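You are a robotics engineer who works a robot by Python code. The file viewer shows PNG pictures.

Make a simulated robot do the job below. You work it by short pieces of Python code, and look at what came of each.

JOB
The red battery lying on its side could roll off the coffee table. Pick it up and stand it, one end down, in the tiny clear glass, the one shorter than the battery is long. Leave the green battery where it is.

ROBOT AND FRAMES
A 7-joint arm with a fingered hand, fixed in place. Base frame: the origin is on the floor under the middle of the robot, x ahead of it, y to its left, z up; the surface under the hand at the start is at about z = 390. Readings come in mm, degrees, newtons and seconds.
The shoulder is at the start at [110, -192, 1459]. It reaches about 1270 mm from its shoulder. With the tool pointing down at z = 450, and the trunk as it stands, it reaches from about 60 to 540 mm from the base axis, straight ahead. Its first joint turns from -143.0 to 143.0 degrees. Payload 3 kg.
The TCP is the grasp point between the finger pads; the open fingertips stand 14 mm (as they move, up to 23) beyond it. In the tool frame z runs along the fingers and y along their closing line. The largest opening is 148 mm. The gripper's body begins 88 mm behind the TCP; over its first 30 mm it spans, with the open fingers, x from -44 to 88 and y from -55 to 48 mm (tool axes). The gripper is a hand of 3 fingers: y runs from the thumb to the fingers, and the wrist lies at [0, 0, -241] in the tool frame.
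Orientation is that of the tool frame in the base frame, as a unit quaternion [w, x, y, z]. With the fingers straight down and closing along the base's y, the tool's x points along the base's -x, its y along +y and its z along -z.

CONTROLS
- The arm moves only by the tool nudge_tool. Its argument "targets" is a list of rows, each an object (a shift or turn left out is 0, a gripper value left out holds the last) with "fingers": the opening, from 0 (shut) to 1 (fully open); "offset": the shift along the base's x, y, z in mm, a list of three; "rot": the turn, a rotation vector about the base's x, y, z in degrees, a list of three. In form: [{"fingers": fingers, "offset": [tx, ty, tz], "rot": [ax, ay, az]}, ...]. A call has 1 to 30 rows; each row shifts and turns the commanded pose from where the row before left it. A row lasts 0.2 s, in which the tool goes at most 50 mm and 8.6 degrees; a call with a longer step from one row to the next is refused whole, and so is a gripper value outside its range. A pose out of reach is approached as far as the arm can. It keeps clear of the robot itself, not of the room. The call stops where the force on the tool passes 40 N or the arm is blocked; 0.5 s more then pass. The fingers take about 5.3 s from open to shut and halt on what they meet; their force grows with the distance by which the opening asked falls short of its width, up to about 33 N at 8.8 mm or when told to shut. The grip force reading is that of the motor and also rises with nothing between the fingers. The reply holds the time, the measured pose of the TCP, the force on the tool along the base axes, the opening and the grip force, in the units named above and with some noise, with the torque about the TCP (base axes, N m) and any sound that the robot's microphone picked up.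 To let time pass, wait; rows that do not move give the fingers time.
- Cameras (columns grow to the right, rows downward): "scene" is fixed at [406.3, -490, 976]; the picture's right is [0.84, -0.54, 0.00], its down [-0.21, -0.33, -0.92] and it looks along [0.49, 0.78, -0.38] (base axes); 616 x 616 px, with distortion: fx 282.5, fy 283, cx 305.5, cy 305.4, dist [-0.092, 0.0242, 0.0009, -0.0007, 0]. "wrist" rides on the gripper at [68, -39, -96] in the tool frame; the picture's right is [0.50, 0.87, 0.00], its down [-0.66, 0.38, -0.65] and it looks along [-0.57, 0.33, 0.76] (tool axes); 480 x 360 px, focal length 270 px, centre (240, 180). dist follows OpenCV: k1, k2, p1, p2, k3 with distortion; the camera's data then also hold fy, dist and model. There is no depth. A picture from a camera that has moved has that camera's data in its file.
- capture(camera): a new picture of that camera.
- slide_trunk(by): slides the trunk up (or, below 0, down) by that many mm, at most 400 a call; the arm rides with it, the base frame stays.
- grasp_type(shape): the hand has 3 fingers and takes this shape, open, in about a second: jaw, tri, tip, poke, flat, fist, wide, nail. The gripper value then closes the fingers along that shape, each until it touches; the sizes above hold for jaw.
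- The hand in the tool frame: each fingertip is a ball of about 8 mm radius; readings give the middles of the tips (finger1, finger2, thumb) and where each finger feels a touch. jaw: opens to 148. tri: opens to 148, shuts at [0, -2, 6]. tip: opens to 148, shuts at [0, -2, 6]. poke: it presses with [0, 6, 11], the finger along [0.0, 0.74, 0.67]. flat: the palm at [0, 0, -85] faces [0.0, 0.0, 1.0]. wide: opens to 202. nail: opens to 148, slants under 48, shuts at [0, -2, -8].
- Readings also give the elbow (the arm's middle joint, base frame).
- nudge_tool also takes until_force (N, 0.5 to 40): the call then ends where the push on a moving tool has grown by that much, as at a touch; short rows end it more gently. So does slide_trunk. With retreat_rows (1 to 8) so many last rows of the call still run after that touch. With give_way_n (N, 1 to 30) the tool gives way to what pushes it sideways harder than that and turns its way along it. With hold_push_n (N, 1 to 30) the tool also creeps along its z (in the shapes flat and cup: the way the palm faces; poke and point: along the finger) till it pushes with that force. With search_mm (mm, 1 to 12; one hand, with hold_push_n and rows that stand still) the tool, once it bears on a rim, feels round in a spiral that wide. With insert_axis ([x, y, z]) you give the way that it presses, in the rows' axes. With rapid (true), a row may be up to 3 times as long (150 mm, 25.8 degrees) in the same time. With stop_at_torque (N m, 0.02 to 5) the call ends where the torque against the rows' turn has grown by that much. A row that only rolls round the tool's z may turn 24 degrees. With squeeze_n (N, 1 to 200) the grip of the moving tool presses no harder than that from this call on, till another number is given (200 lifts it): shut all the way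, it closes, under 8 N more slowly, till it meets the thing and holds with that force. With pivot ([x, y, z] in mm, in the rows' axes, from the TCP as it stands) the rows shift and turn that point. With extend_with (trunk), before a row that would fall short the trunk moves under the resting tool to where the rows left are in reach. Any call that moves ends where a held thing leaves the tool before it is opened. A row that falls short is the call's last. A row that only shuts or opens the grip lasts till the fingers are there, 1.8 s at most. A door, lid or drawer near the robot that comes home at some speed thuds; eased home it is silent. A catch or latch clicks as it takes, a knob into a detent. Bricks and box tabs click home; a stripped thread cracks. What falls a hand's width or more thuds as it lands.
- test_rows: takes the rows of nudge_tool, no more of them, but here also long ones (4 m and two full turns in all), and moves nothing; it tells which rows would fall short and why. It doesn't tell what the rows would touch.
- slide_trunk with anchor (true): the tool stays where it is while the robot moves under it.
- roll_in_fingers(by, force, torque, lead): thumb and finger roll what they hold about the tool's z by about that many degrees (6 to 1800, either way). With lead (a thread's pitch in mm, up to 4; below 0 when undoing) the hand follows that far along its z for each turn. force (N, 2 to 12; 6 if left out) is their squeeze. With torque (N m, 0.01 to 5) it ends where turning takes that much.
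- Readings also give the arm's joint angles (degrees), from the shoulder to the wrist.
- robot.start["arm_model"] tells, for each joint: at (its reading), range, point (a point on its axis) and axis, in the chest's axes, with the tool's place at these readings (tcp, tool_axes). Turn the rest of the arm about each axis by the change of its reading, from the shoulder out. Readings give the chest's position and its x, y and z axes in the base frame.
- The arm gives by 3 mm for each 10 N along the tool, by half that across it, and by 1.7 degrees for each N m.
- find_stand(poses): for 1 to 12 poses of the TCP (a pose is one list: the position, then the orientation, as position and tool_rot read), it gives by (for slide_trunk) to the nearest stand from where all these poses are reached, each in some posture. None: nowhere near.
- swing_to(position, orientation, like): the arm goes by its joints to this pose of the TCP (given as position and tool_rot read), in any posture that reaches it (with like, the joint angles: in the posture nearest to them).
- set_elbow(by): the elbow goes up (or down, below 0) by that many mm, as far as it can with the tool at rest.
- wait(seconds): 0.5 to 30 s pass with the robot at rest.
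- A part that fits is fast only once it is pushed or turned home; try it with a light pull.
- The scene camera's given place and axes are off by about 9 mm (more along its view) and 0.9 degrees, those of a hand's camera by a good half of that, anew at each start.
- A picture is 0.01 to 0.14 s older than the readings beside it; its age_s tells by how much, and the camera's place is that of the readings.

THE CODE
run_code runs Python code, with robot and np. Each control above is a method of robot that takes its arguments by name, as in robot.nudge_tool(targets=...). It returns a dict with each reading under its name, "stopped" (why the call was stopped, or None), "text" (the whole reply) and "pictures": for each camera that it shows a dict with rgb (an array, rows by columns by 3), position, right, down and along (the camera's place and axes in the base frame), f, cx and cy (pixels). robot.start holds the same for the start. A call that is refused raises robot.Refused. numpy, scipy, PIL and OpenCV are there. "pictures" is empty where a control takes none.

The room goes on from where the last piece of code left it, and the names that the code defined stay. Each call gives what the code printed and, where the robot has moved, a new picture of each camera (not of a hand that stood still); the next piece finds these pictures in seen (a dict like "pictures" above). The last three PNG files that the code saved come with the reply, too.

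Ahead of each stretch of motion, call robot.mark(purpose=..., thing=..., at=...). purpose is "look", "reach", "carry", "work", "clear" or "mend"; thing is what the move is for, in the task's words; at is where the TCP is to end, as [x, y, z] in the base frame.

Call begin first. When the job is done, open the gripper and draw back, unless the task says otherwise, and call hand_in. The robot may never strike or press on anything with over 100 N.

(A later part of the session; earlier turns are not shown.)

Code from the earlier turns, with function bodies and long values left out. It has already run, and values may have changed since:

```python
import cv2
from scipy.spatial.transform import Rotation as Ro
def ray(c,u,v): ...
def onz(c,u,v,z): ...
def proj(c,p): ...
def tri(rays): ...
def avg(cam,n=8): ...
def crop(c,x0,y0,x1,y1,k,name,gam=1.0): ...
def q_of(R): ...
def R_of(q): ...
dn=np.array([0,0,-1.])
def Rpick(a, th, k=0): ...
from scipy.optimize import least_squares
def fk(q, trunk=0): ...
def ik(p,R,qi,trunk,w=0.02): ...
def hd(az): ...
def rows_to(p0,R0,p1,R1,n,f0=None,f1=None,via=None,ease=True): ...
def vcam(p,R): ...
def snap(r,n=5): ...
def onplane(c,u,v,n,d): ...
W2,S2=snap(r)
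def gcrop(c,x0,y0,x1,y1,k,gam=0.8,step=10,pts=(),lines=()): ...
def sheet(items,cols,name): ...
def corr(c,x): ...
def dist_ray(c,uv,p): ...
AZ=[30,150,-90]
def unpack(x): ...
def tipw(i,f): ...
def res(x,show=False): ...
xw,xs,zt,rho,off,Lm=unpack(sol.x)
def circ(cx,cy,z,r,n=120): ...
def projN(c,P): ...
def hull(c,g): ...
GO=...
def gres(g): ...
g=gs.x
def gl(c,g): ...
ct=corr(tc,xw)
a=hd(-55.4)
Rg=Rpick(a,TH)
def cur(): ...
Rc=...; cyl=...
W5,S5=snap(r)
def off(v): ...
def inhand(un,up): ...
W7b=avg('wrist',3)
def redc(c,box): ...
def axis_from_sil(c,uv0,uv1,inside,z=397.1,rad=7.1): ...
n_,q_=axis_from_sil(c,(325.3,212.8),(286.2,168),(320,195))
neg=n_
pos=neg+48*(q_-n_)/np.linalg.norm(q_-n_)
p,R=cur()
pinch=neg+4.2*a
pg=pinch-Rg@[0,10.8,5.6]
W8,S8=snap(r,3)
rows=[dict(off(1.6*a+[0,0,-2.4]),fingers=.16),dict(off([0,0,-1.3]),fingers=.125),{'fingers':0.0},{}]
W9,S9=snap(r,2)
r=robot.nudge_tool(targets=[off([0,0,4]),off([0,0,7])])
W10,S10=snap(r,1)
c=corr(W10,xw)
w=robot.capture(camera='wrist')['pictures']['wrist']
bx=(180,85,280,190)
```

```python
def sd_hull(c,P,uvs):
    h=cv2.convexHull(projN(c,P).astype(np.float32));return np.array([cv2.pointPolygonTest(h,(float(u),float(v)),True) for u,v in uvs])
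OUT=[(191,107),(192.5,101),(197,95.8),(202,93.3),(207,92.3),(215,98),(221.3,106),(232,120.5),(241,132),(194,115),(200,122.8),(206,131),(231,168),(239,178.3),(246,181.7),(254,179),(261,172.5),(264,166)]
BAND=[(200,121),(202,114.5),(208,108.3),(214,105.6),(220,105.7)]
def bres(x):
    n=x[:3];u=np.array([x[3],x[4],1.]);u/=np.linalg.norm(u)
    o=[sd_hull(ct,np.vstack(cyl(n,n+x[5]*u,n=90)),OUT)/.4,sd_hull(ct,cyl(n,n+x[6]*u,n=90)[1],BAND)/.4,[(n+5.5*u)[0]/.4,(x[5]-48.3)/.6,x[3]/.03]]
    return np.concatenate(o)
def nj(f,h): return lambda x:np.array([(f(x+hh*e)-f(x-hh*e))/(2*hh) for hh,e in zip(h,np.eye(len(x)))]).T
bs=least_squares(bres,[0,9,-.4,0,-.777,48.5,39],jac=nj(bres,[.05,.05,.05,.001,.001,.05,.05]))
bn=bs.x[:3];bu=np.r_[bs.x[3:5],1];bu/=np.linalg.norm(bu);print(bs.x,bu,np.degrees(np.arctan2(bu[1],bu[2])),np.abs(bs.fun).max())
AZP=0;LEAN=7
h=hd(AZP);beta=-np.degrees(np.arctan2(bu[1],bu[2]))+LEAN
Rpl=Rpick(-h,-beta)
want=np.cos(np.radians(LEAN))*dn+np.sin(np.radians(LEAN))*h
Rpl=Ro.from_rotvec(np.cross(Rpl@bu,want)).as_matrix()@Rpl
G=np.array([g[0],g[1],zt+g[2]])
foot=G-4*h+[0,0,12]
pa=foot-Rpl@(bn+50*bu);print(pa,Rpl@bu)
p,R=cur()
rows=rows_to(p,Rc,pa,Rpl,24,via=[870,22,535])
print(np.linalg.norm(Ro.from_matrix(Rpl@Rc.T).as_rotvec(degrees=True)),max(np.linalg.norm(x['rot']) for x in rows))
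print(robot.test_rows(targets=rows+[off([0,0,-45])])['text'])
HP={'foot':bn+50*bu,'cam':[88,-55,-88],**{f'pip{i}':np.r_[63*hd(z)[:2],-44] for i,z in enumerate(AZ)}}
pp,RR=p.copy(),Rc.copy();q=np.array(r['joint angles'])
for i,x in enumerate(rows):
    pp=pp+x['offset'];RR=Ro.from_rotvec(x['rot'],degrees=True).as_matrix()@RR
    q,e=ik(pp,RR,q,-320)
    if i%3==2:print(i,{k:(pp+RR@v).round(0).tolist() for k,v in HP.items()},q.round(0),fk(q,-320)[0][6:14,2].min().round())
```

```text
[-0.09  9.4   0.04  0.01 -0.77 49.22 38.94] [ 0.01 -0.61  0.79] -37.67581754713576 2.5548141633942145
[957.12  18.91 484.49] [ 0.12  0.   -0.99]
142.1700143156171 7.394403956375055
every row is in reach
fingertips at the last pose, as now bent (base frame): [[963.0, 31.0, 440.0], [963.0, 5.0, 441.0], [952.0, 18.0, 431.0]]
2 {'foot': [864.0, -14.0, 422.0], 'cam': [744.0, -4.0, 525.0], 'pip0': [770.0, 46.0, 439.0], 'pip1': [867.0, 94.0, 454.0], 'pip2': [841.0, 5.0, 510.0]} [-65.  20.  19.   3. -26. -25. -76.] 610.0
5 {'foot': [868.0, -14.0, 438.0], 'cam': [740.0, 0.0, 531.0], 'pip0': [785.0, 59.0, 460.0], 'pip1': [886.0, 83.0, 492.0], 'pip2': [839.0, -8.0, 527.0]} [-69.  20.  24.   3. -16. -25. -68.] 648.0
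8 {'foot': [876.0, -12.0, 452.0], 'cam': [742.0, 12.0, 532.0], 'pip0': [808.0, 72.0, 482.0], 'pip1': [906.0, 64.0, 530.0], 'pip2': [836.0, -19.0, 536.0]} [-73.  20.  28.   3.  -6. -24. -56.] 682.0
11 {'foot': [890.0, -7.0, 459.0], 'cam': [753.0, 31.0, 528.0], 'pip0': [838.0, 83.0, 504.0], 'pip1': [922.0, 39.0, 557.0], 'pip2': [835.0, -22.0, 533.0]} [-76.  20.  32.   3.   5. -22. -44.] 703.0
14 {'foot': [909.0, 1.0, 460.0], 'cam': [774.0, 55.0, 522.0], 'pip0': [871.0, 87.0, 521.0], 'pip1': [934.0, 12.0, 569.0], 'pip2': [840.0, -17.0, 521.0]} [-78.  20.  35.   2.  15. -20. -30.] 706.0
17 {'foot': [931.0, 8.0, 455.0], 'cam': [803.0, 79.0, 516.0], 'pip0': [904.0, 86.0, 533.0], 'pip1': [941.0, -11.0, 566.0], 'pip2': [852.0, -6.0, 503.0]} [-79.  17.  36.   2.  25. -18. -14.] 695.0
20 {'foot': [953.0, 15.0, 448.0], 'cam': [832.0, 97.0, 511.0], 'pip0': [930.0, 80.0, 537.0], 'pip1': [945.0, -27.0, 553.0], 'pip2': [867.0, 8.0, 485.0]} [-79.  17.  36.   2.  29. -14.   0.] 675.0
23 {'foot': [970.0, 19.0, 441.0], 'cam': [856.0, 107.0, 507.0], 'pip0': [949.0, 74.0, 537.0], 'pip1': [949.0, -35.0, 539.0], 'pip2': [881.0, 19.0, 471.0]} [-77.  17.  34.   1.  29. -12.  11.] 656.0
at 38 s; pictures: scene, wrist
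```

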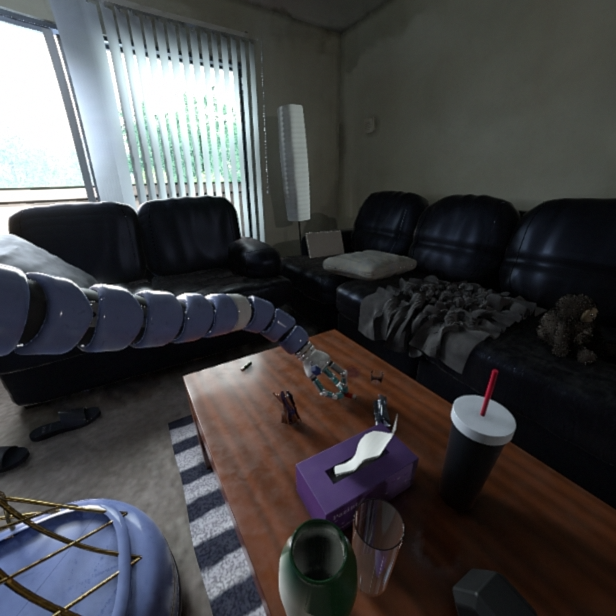

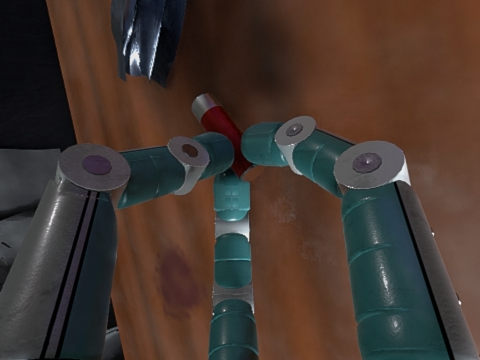

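```python
pa=pa+[0,0,3]
rows=rows_to(p,Rc,pa,Rpl,24,via=[872,22,535])
robot.mark(purpose='carry',thing='red battery',at=[955,19,445])
r=robot.nudge_tool(targets=rows);print(r['text']);Rc=Rpl.copy()
W11,S11=snap(r,3);c=corr(W11,xw);p,R=cur()
def batw(): 
    p,R=cur();return p+R@bn,p+R@(bn+49*bu)
gcrop(W11,100,20,300,200,6,lines=gl(c,g)+[projN(ct,q) for q in cyl(bn,bn+49*bu)]).save('a.png')
cs=corr(S11,xs);gcrop(S11,345,335,405,395,16,0.6,lines=gl(cs,g)+[projN(cs,q) for q in cyl(*batw())]).save('b.png')
print(batw())
```

```text
t: 43.8
position: [958.1, 18.9, 487.4]
tool_rot: [0.273, 0.652, 0.655, 0.266]
force: [0.4, -0.2, -0.2]
wrist_torque: [0.0, -0.01, 0.01]
opening: 20.2
grip_force: 8.4
shape: jaw
fingertips: [[13.2, 4.1, 3.1], [-13.0, 3.8, 2.8], [-0.5, -9.4, 1.2]]
touch: [[7.8, 5.4, 4.1], [-6.8, 5.1, 3.8], [-0.5, -4.8, 6.4]]
joint angles: [-70.1, 27.6, 33.9, -7.8, 12.6, -3.9, -6.5]
elbow: [539.5, 27.9, 843.5]
joints allow a turn about the tool's z of: [170.0, -320.0]
trunk travel left (down, up): [-257.0, 633.0]
chest position: [3.4, -0.1, 1053.3]
chest axes: [[1.0, 0.0, -0.0019], [0.0, 1.0, 0.0003], [0.0019, -0.0003, 1.0]]
(array([964.8 ,  18.88, 494.  ]), array([970.89,  18.92, 445.38]))
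at 44 s; pictures: scene, wrist, a.png, b.png
```

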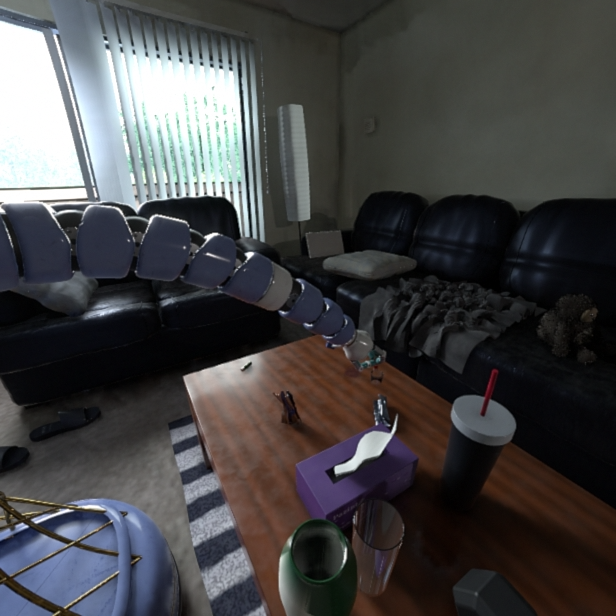

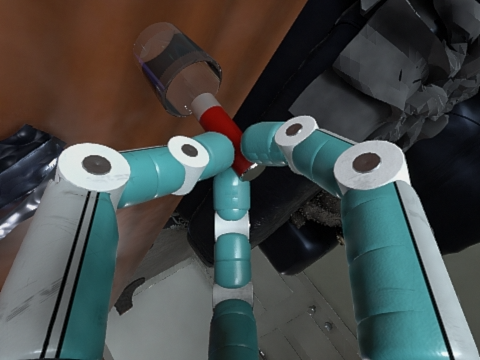

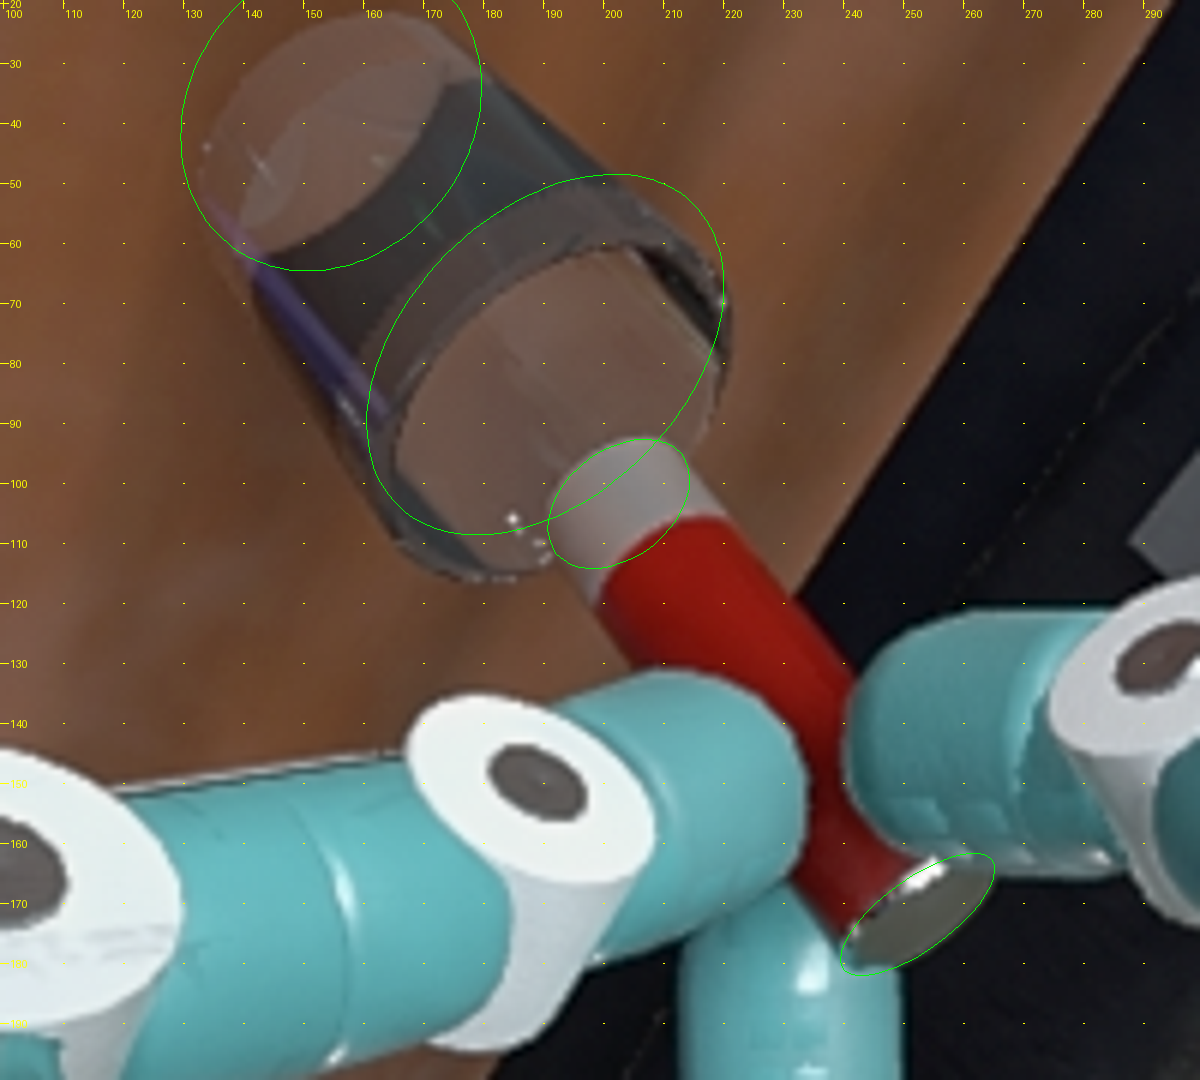

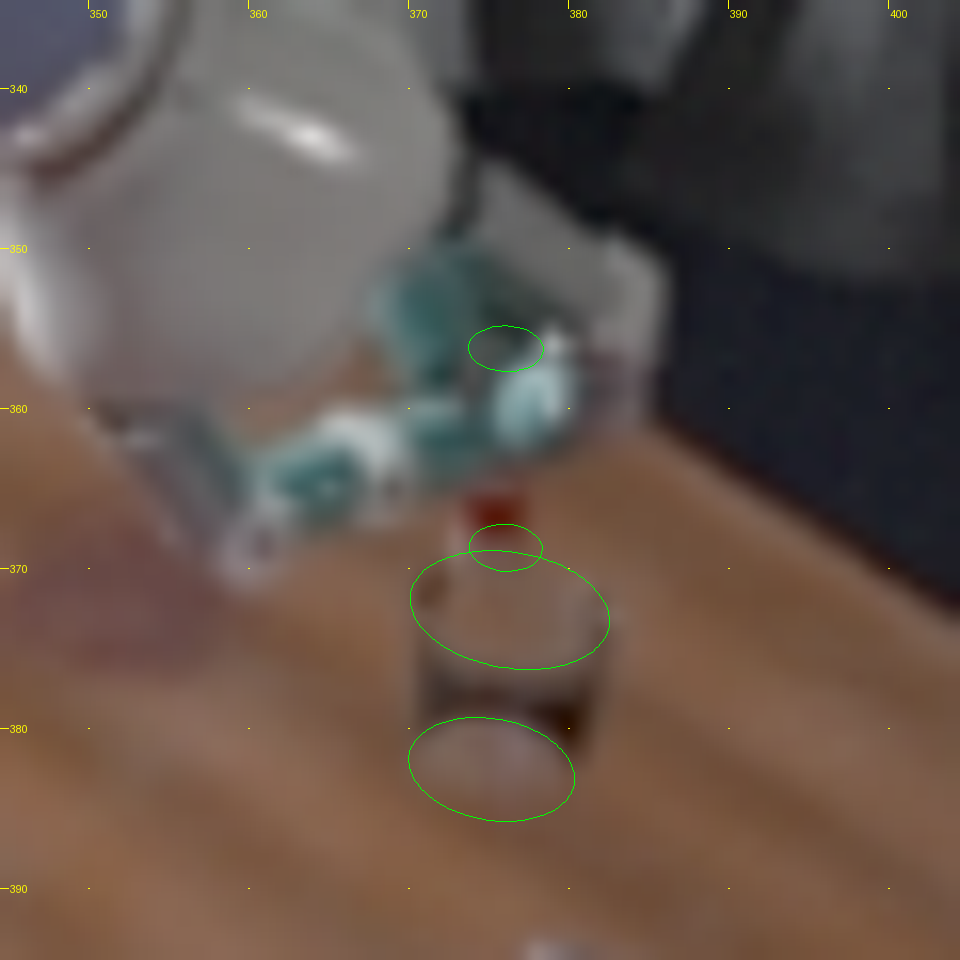

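```python
W11=avg('wrist',6)
im=W11['rgb'].astype(float);e=dict(W11);e['rgb']=np.clip((im-25)*2.6,0,255).astype(np.uint8)
gcrop(e,122,12,232,125,10,gam=1).save('a.png')
gcrop(e,0,110,80,190,8,gam=1,pts=[proj(c,Lm['wrap'])]).save('b.png')
```

```text
at 44 s; pictures: a.png, b.png
```

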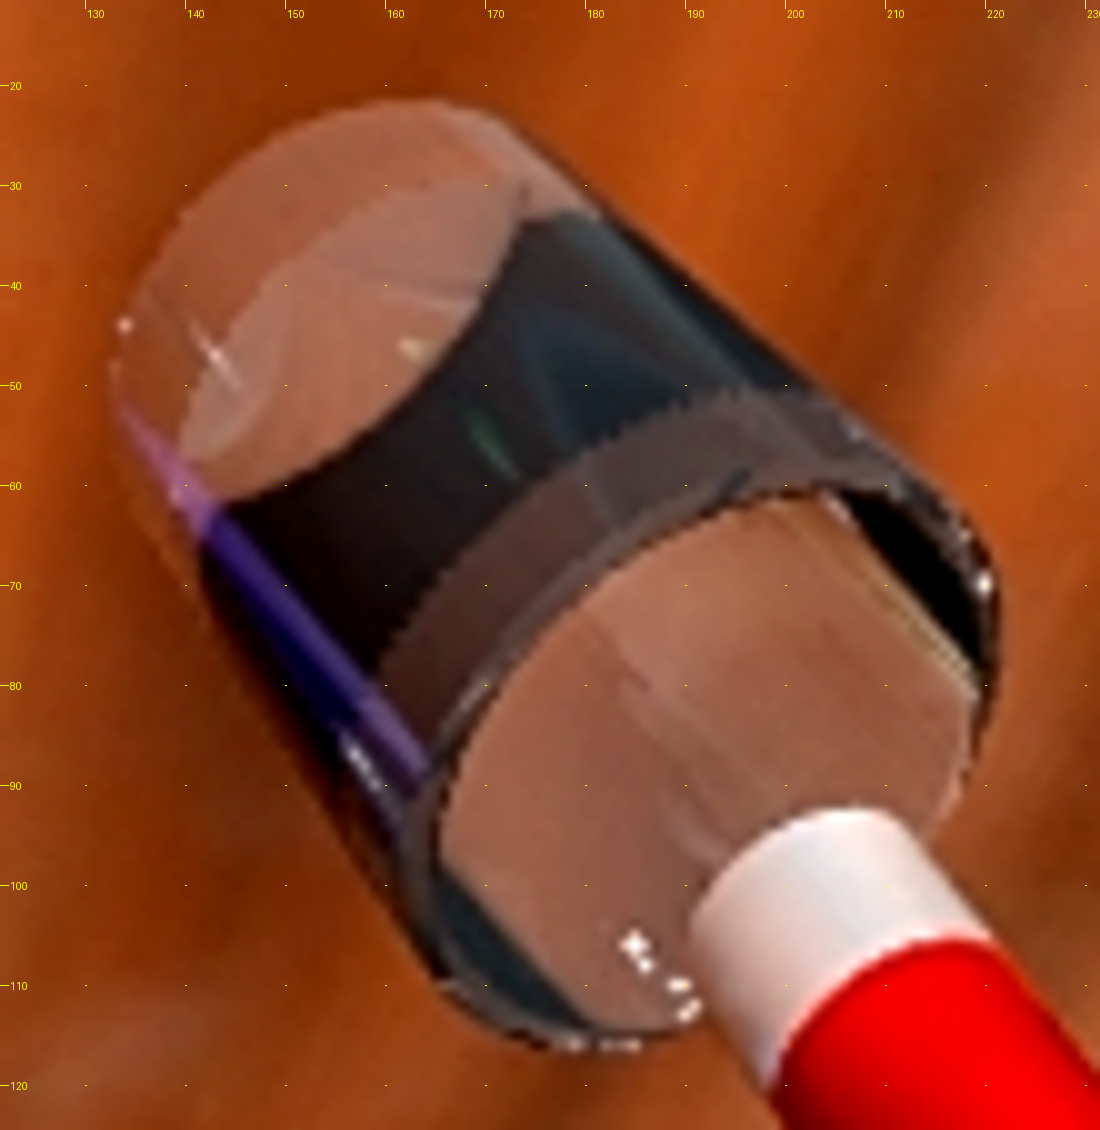

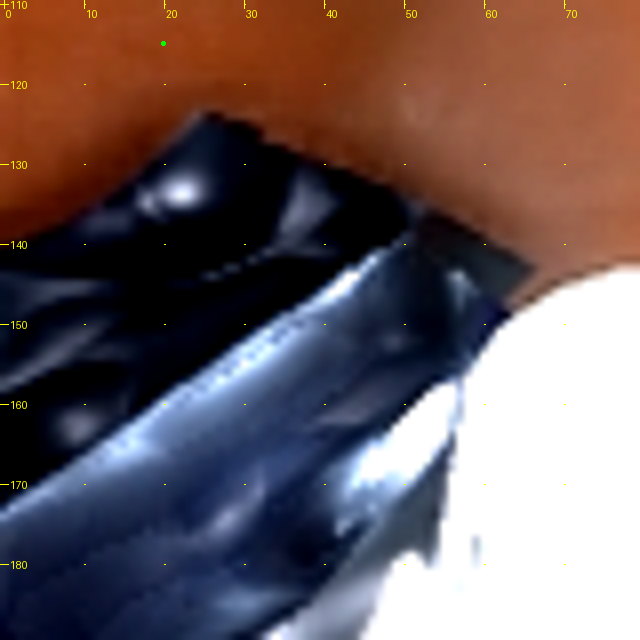

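```python
c11=corr(W11,xw)
O11=[(132.3,51),(134,42.5),(139.5,33),(146,26.7),(154,22.8),(162,21.3),(170.5,22.8),(181,32.3),(194,43.5),(205,52.8),(216,62),(220.5,68.5),(221.7,76),(220,85.5),(217.5,91.5),(183,116.7),(176,116.4),(170,114.2),(164.5,109.5),(158.5,99.5),(150,85.5),(142,72),(134.5,58.5)]
RI=[(165.4,96),(167.5,86.5),(173,76.7),(181,68.3),(190,62.7),(200,60.3),(207,60.7),(218.8,82),(215.5,91),(181,114.3),(187,114)]
FL=[(139.7,55),(141.5,48.5),(147,40),(154,33.8),(162,30.2),(169,29.6)]
O7=[(132.3,208),(135,220),(141,229),(149,234.3),(160,232),(180,223),(189,218.5),(194.5,211),(195.5,202)]
c7=corr(W7b,xw);c2=corr(W2,xw)
def sh(c,d): e=dict(c);e['position']=c['position']+d;return e
bw=batw()
def fres(x):
    gg=x[:5];d=x[5:8];wall=x[8];fl=x[9];cc=sh(c11,d);d7=x[10:13]
    rf=gg[3]+(gg[4]-gg[3])*fl/gg[2]-wall
    HH=np.r_[circ(gg[0],gg[1],zt,gg[3]),circ(gg[0],gg[1],zt+gg[2],gg[4])]
    o=[sd_hull(cc,HH,O11)/.4,sd_hull(cc,circ(gg[0],gg[1],zt+gg[2],gg[4]-wall),RI)/.4,sd_hull(cc,circ(gg[0],gg[1],zt+fl,rf),FL)/1.5,
       sd_hull(c2,HH,GO[0][1])/.5,sd_hull(sh(c7,d7),HH,O7)/.5,sd_hull(GO[1][0],HH,GO[1][1])/1,sd_hull(GO[2][0],HH,GO[2][1][:4])/.7,d7/1,d/5,
       (proj(cc,Lm['wrap'])-[25,123.2])/3,[(proj(cs,bw[0]+(bw[1]-bw[0])*.72+d)[0]-375.4)/.5]]
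    return np.concatenate(o)
fs=least_squares(fres,np.r_[g,0,0,-4,1.5,6,0,0,0],jac=nj(fres,[.05]*13))
print(fs.x,np.sqrt(np.diag(np.linalg.inv(fs.jac.T@fs.jac))),fs.fun.round(1),sep='\n')
g2=fs.x[:5];dh=fs.x[5:8]
gcrop(e,122,12,232,125,10,gam=1,lines=gl(sh(c11,dh),g2)).save('a.png')
print(bw[0]+dh,bw[1]+dh)
```

```text
[973.7   18.64  39.24  16.26  19.86  -0.89   2.98  -3.28   1.44   6.51
  -0.76  -0.38  -0.24]
[0.44 0.23 0.22 0.2  0.12 0.66 0.45 0.61 0.13 0.62 0.81 0.38 0.53]
[-0.6 -0.   0.5  0.1  0.1 -0.9 -2.3  0.5  1.1  1.3  1.2  0.6 -0.  -0.8
 -1.4 -1.1 -0.6 -0.2 -1.1 -0.5  0.2  1.2  2.   1.7  0.3 -0.9 -1.7 -1.7
  0.   1.   0.5  0.   0.8 -0.4 -0.  -0.   0.1  0.  -0.1 -0.1 -0.4  0.6
 -0.3 -1.1 -0.4 -0.  -0.3 -0.7 -0.7 -1.2 -0.  -0.8  0.8  1.9 -0.6 -1.4
 -1.   1.3  0.8  0.4  0.6  1.   1.2  0.6  0.6  0.5 -0.2 -0.4 -0.8 -0.4
 -0.2 -0.2  0.6 -0.7 -0.4  0.  -0.5]
[963.9   21.86 490.71] [970.    21.9  442.09]
at 44 s; pictures: a.png
```

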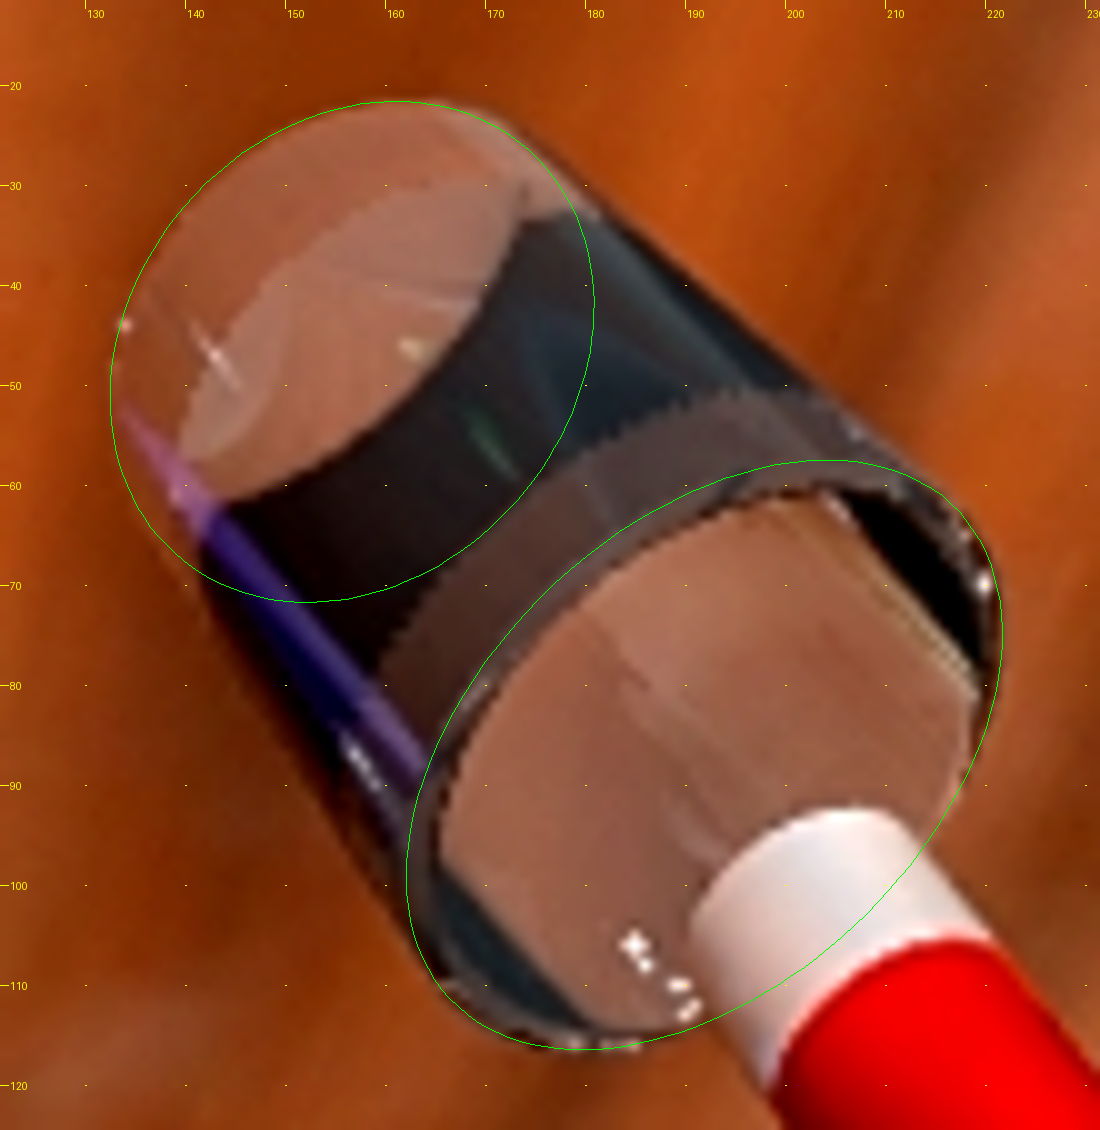

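```python
p,R=cur()
tg=np.array([955.0,18.6,448.0])-dh
rows=rows_to(p,Rc,tg,Rc,8,via=tg+[0,0,26])
robot.mark(purpose='carry',thing='red battery',at=[float(v) for v in tg])
r=robot.nudge_tool(targets=rows,until_force=2.5);print(r['text'],tg)
W12,S12=snap(r,5);c12=corr(W12,xw)
def enh(W,lo=25,k=2.2): e=dict(W);e['rgb']=np.clip((W['rgb'].astype(float)-lo)*k,0,255).astype(np.uint8);return e
gcrop(enh(W12),150,60,280,195,8,gam=1,lines=gl(sh(c12,dh),g2)+[projN(ct,q) for q in cyl(bn,bn+49*bu)]).save('a.png')
gcrop(enh(W12),150,60,280,195,8,gam=1).save('b.png')
```

```text
t: 46.1
position: [955.6, 14.7, 450.4]
tool_rot: [0.273, 0.653, 0.655, 0.265]
force: [-0.1, -0.2, 1.0]
wrist_torque: [0.01, 0.01, 0.01]
opening: 20.2
grip_force: 8.5
shape: jaw
fingertips: [[13.2, 4.1, 3.1], [-13.0, 3.8, 2.8], [-0.5, -9.4, 1.2]]
touch: [[7.0, 4.9, 4.1], [-6.6, 5.1, 3.3], [0.2, -4.8, 7.0]]
joint angles: [-64.8, 27.0, 30.4, -8.6, 15.6, -2.3, -7.5]
elbow: [551.4, 24.1, 820.7]
joints allow a turn about the tool's z of: [330.0, -360.0]
trunk travel left (down, up): [-257.0, 633.0]
chest position: [3.4, -0.1, 1053.3]
chest axes: [[1.0, 0.0, -0.0019], [0.0, 1.0, 0.0003], [0.0019, -0.0003, 1.0]] [955.89  15.62 451.28]
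at 46 s; pictures: scene, wrist, a.png, b.png
```

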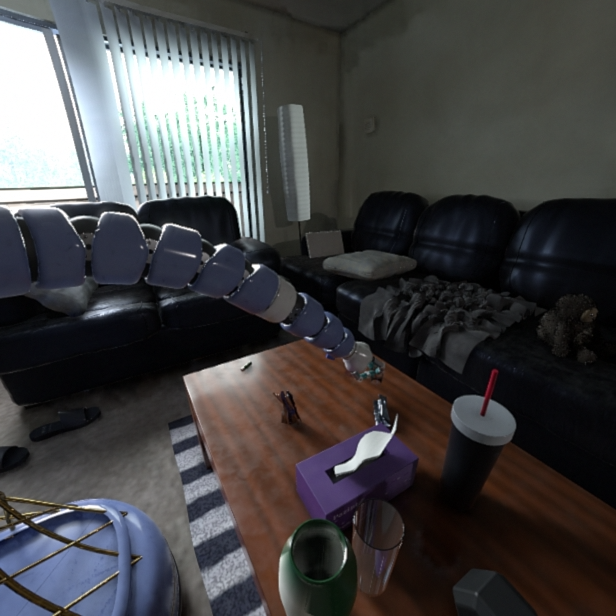

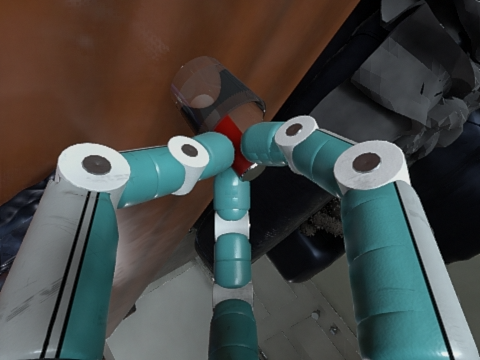

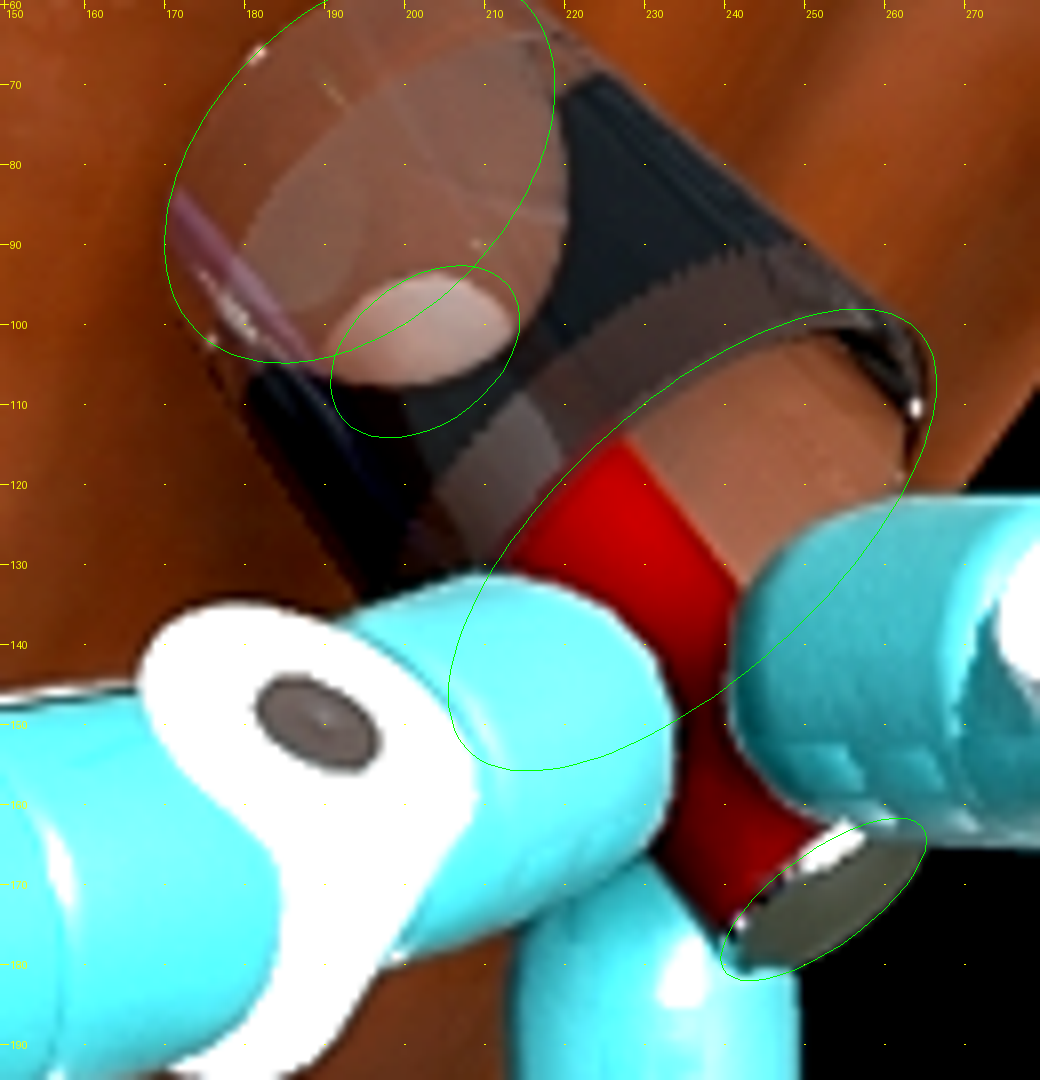

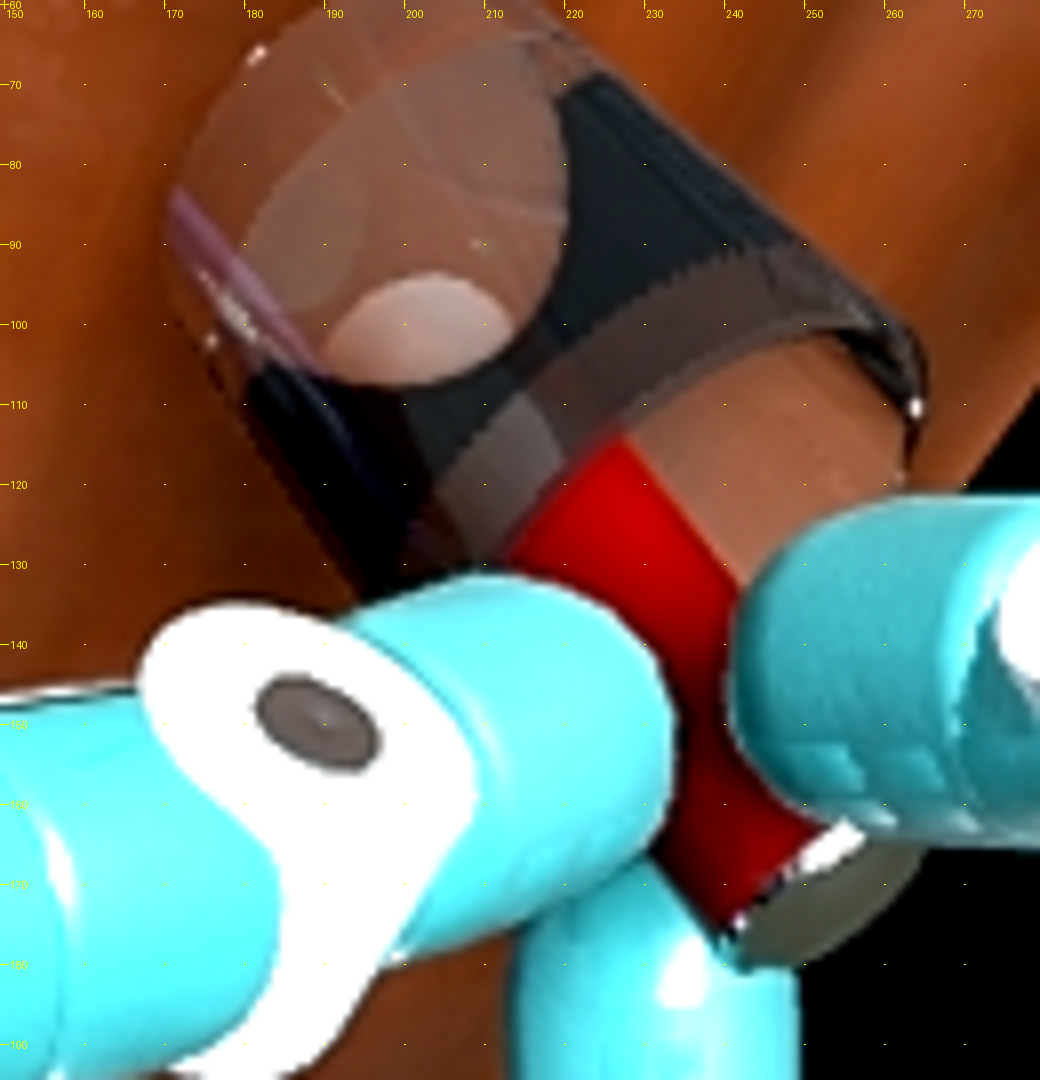

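```python
robot.mark(purpose='carry',thing='red battery',at=[952,15,444])
rows=[dict(off([-1.4,.3,0]),fingers=.05),dict(off([-1.6,.2,-.5]),fingers=.092)]
r=robot.nudge_tool(targets=rows);print(r['text'])
W13,S13=snap(r,2);c13=corr(W13,xw)
gcrop(enh(W13),150,50,290,195,7,gam=1,lines=gl(sh(c13,dh),g2)+[projN(ct,q) for q in cyl(bn,bn+49*bu)]).save('a.png')
print([tipw(-1,f)+dh for f in range(3)])
```

```text
t: 46.8
position: [954.2, 15.7, 450.3]
tool_rot: [0.273, 0.653, 0.655, 0.266]
force: [0.0, 0.7, -0.6]
wrist_torque: [0.02, 0.0, -0.01]
opening: 20.2
grip_force: 9.2
shape: jaw
fingertips: [[13.2, 4.1, 3.1], [-13.0, 3.8, 2.8], [-0.5, -9.4, 1.2]]
touch: [[6.4, 4.9, 4.1], [-6.8, 4.5, 3.7], -]
joint angles: [-64.9, 27.4, 30.6, -9.0, 15.6, -1.9, -8.3]
elbow: [549.9, 24.9, 824.7]
joints allow a turn about the tool's z of: [330.0, -320.0]
trunk travel left (down, up): [-257.0, 633.0]
chest position: [3.4, -0.1, 1053.3]
chest axes: [[1.0, 0.0, -0.0019], [0.0, 1.0, 0.0003], [0.0019, -0.0003, 1.0]]
[array([958.41,  31.88, 447.57]), array([957.96,   5.68, 447.84]), array([947.48,  18.11, 439.55])]
at 47 s; pictures: scene, wrist, a.png
```

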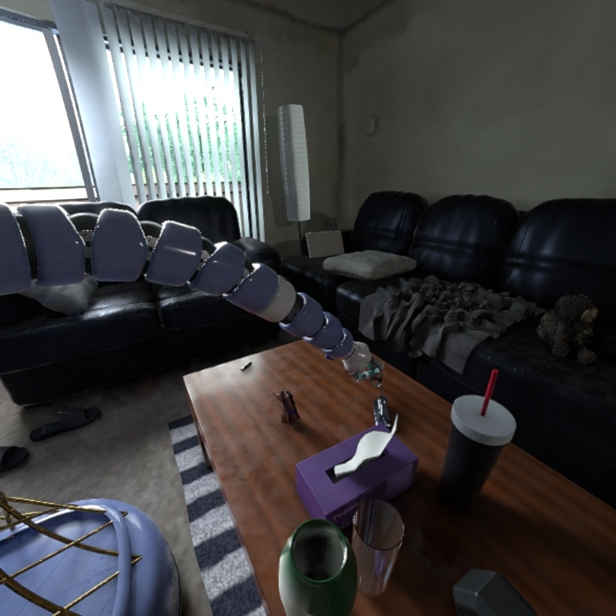

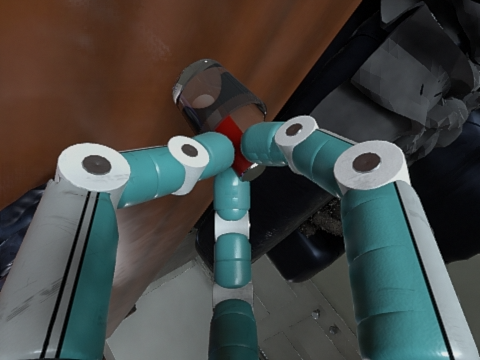

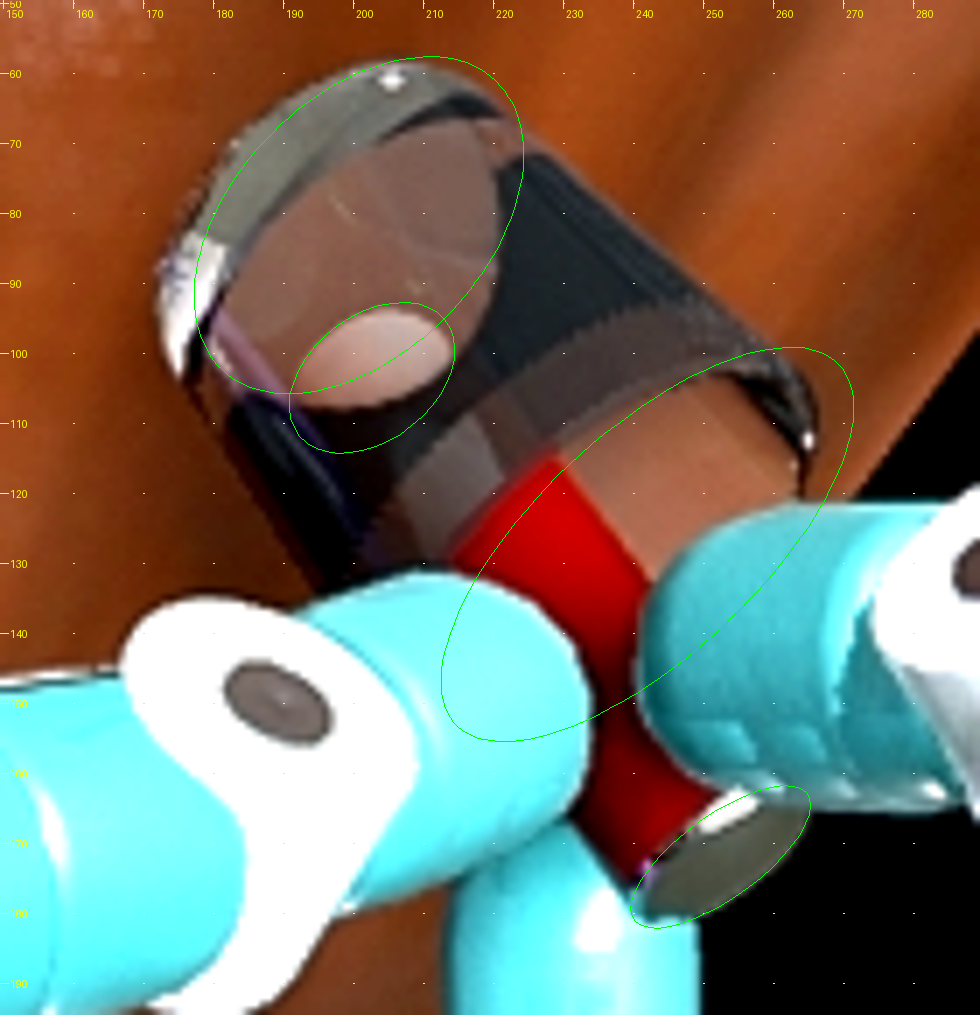

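```python
W13=avg('wrist',5);c13=corr(W13,xw)
O13=[(171.7,90),(173.5,83.5),(177,77),(183,69),(191,62.5),(199,58.8),(206,57.7),(213,60),(225,69.5),(240,82),(255,94.5),(263.5,102),(266.2,109),(265,118),(175.5,103.5),(185,118.5),(195,134)]
def gpts(x):
    Rg_=Ro.from_rotvec([x[2],x[3],0],degrees=True).as_matrix()
    P=[circ(0,0,0,g2[3])@Rg_.T,circ(0,0,g2[2],g2[4])@Rg_.T];lift=-P[0][:,2].min()
    return [q+[x[0],x[1],zt+lift] for q in P]
def tres(x): return np.r_[sd_hull(sh(c13,dh+x[4:7]),np.vstack(gpts(x)),O13)/.4,x[4:7]/.6,x[2:4]/3]
ts=least_squares(tres,[971,18.6,.1,.1,0,0,0],jac=nj(tres,[.05]*7));print(ts.x,ts.fun.round(1))
gcrop(enh(W13),150,50,290,195,7,gam=1,lines=[projN(sh(c13,dh+ts.x[4:7]),q) for q in gpts(ts.x)]).save('a.png')
print(W12['position'],W13['position'])
A=cv2.cvtColor(W12['rgb'],cv2.COLOR_RGB2GRAY).astype(np.float32);B=cv2.cvtColor(W13['rgb'],cv2.COLOR_RGB2GRAY).astype(np.float32)
print(cv2.phaseCorrelate(A[0:130,20:165],B[0:130,20:165]),proj(sh(c13,dh),onz(sh(c12,dh),92,65,390))-[92,65])
```

```text
[970.43  17.66   0.09  -0.17  -0.     0.     0.29] [ 0.1  0.7  1.4  0.6 -0.  -0.6 -1.1  0.2 -0.3 -0.5 -0.7  0.   1.7 -0.1
 -0.3 -0.8 -0.9 -0.   0.   0.5  0.  -0.1]
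[860.5  82.9 491. ] [855.6  82.9 490.7]
((-0.015112938654226582, 0.47388671361062507), 0.9192247860755449) [12.21  2.55]
at 47 s; pictures: a.png
```

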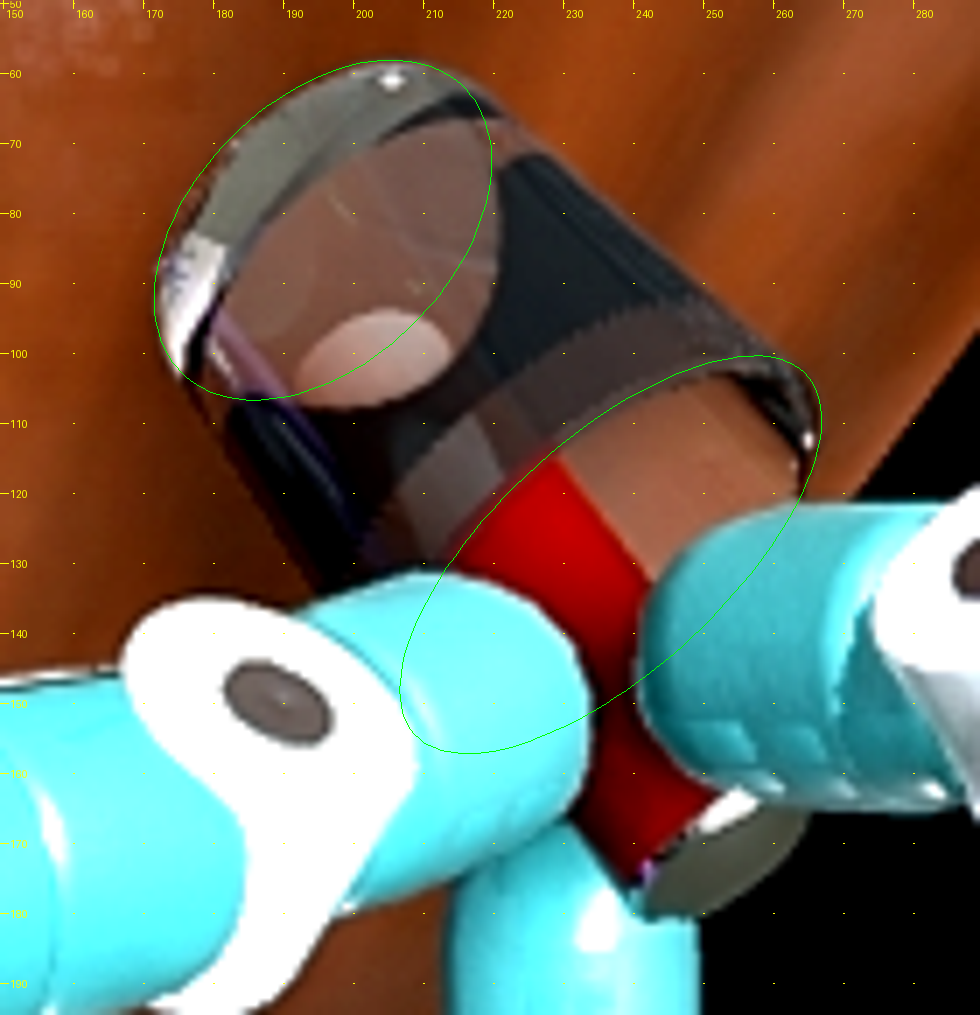

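```python
r=robot.nudge_tool(targets=[{},{}],squeeze_n=3);print(r['text'])
W14,S14=snap(r,2);c14=corr(W14,xw)
g3=np.r_[ts.x[:2],g2[2:]]
gcrop(enh(W14),150,50,290,195,7,gam=1,lines=gl(sh(c13,dh),g3)+[projN(ct,q) for q in cyl(bn,bn+49*bu)]).save('a.png')
print([tipw(-1,f)+dh for f in range(3)],W14['position'])
```

```text
t: 47.7
position: [953.9, 15.9, 450.3]
tool_rot: [0.273, 0.653, 0.655, 0.265]
force: [0.5, 0.1, 0.1]
mean force: [-0.08, 0.12, 0.04]
wrist_torque: [-0.03, 0.02, 0.0]
opening: 23.2
grip_force: 3.2
shape: jaw
fingertips: [[13.0, 6.7, 3.9], [-13.5, 7.5, 4.2], [0.5, -15.5, 3.9]]
touch: [[7.3, 8.5, 4.7], [-6.8, 7.6, 4.8], -]
joint angles: [-64.9, 27.4, 30.6, -9.0, 15.5, -1.9, -8.2]
elbow: [549.9, 24.9, 824.7]
joints allow a turn about the tool's z of: [330.0, -320.0]
trunk travel left (down, up): [-256.0, 634.0]
chest position: [3.4, -0.1, 1053.3]
chest axes: [[1.0, 0.0, -0.0019], [0.0, 1.0, 0.0003], [0.0019, -0.0003, 1.0]]
stopped in row 2: the held thing left the tool; the commanded pose is now the measured one
[array([960.53,  31.89, 448.81]), array([961.27,   5.39, 449.46]), array([944.74,  19.24, 433.33])] [855.4  83.1 490.7]
at 48 s; pictures: scene, wrist, a.png
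```

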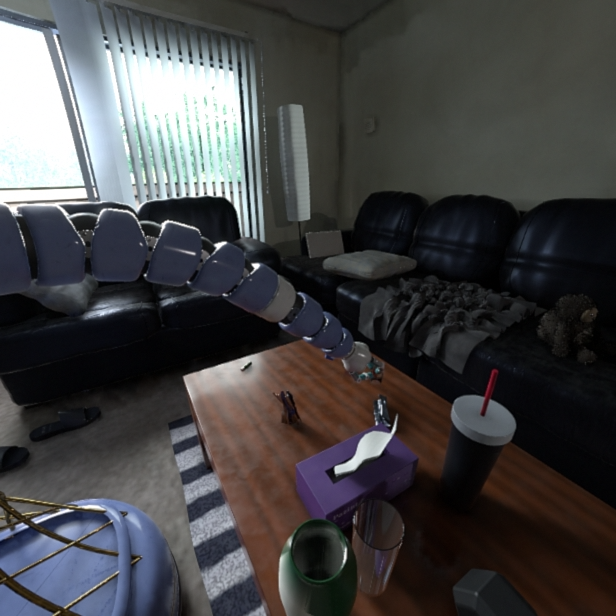

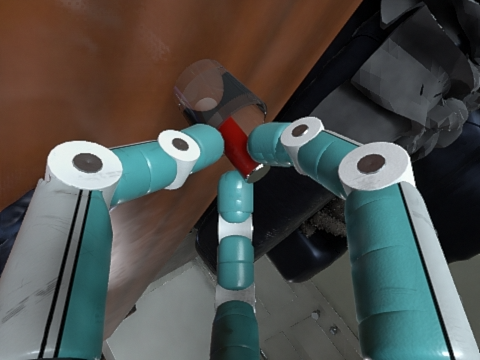

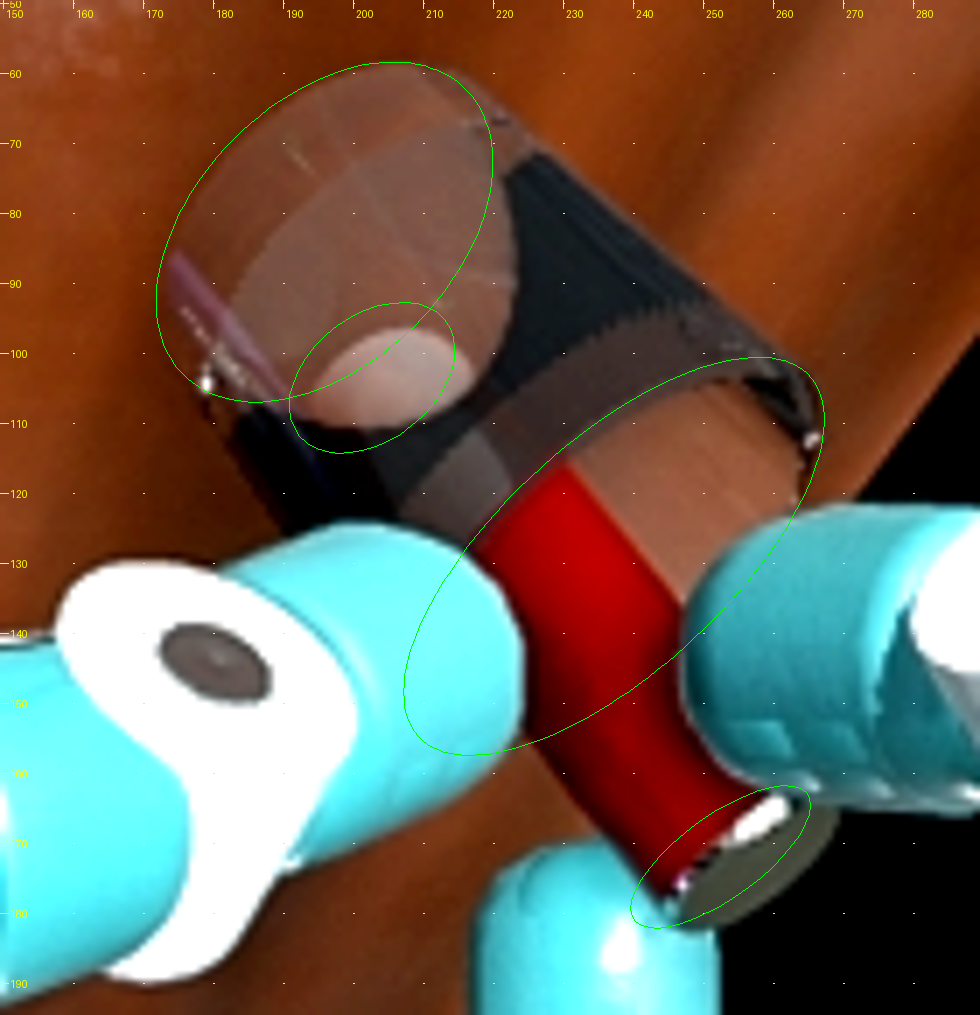

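```python
robot.mark(purpose='carry',thing='red battery',at=[953.4,15.9,441])
rows=[off([-.5,0,-2.2]),off([0,0,-2.5]),off([0,0,-2]),off([0,0,-1.3]),off([0,0,-.9]),off([0,0,-.7])]
r=robot.nudge_tool(targets=rows,until_force=1.5);print(r['text'])
W15,S15=snap(r,2);c15=corr(W15,xw)
gcrop(enh(W15),150,50,290,195,7,gam=1,lines=gl(sh(c15,dh),g3)+[projN(ct,q) for q in cyl(bn,bn+49*bu)]).save('a.png')
print([tipw(-1,f)+dh for f in range(3)],W15['position'])
```

```text
t: 49.5
position: [953.3, 17.1, 441.8]
tool_rot: [0.274, 0.653, 0.655, 0.265]
force: [-0.6, -0.3, 1.7]
wrist_torque: [0.01, 0.0, 0.02]
opening: 22.1
grip_force: 2.8
shape: jaw
fingertips: [[13.0, 6.7, 3.9], [-13.9, 8.9, 4.4], [-0.5, -16.2, 4.7]]
touch: [[6.7, 9.1, 5.7], [-7.9, 9.1, 5.3], -]
joint angles: [-62.0, 27.6, 28.9, -9.7, 12.5, -1.0, -5.5]
elbow: [558.8, 21.0, 821.9]
joints allow a turn about the tool's z of: [330.0, -320.0]
trunk travel left (down, up): [-256.0, 634.0]
chest position: [2.0, -0.7, 1055.0]
chest axes: [[1.0, 0.0, -0.0019], [0.0, 1.0, 0.0003], [0.0019, -0.0003, 1.0]]
[array([959.94,  33.09, 440.3 ]), array([961.79,   6.2 , 441.84]), array([944.22,  19.41, 423.78])] [856.   83.5 480.7]
at 50 s; pictures: scene, wrist, a.png
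```

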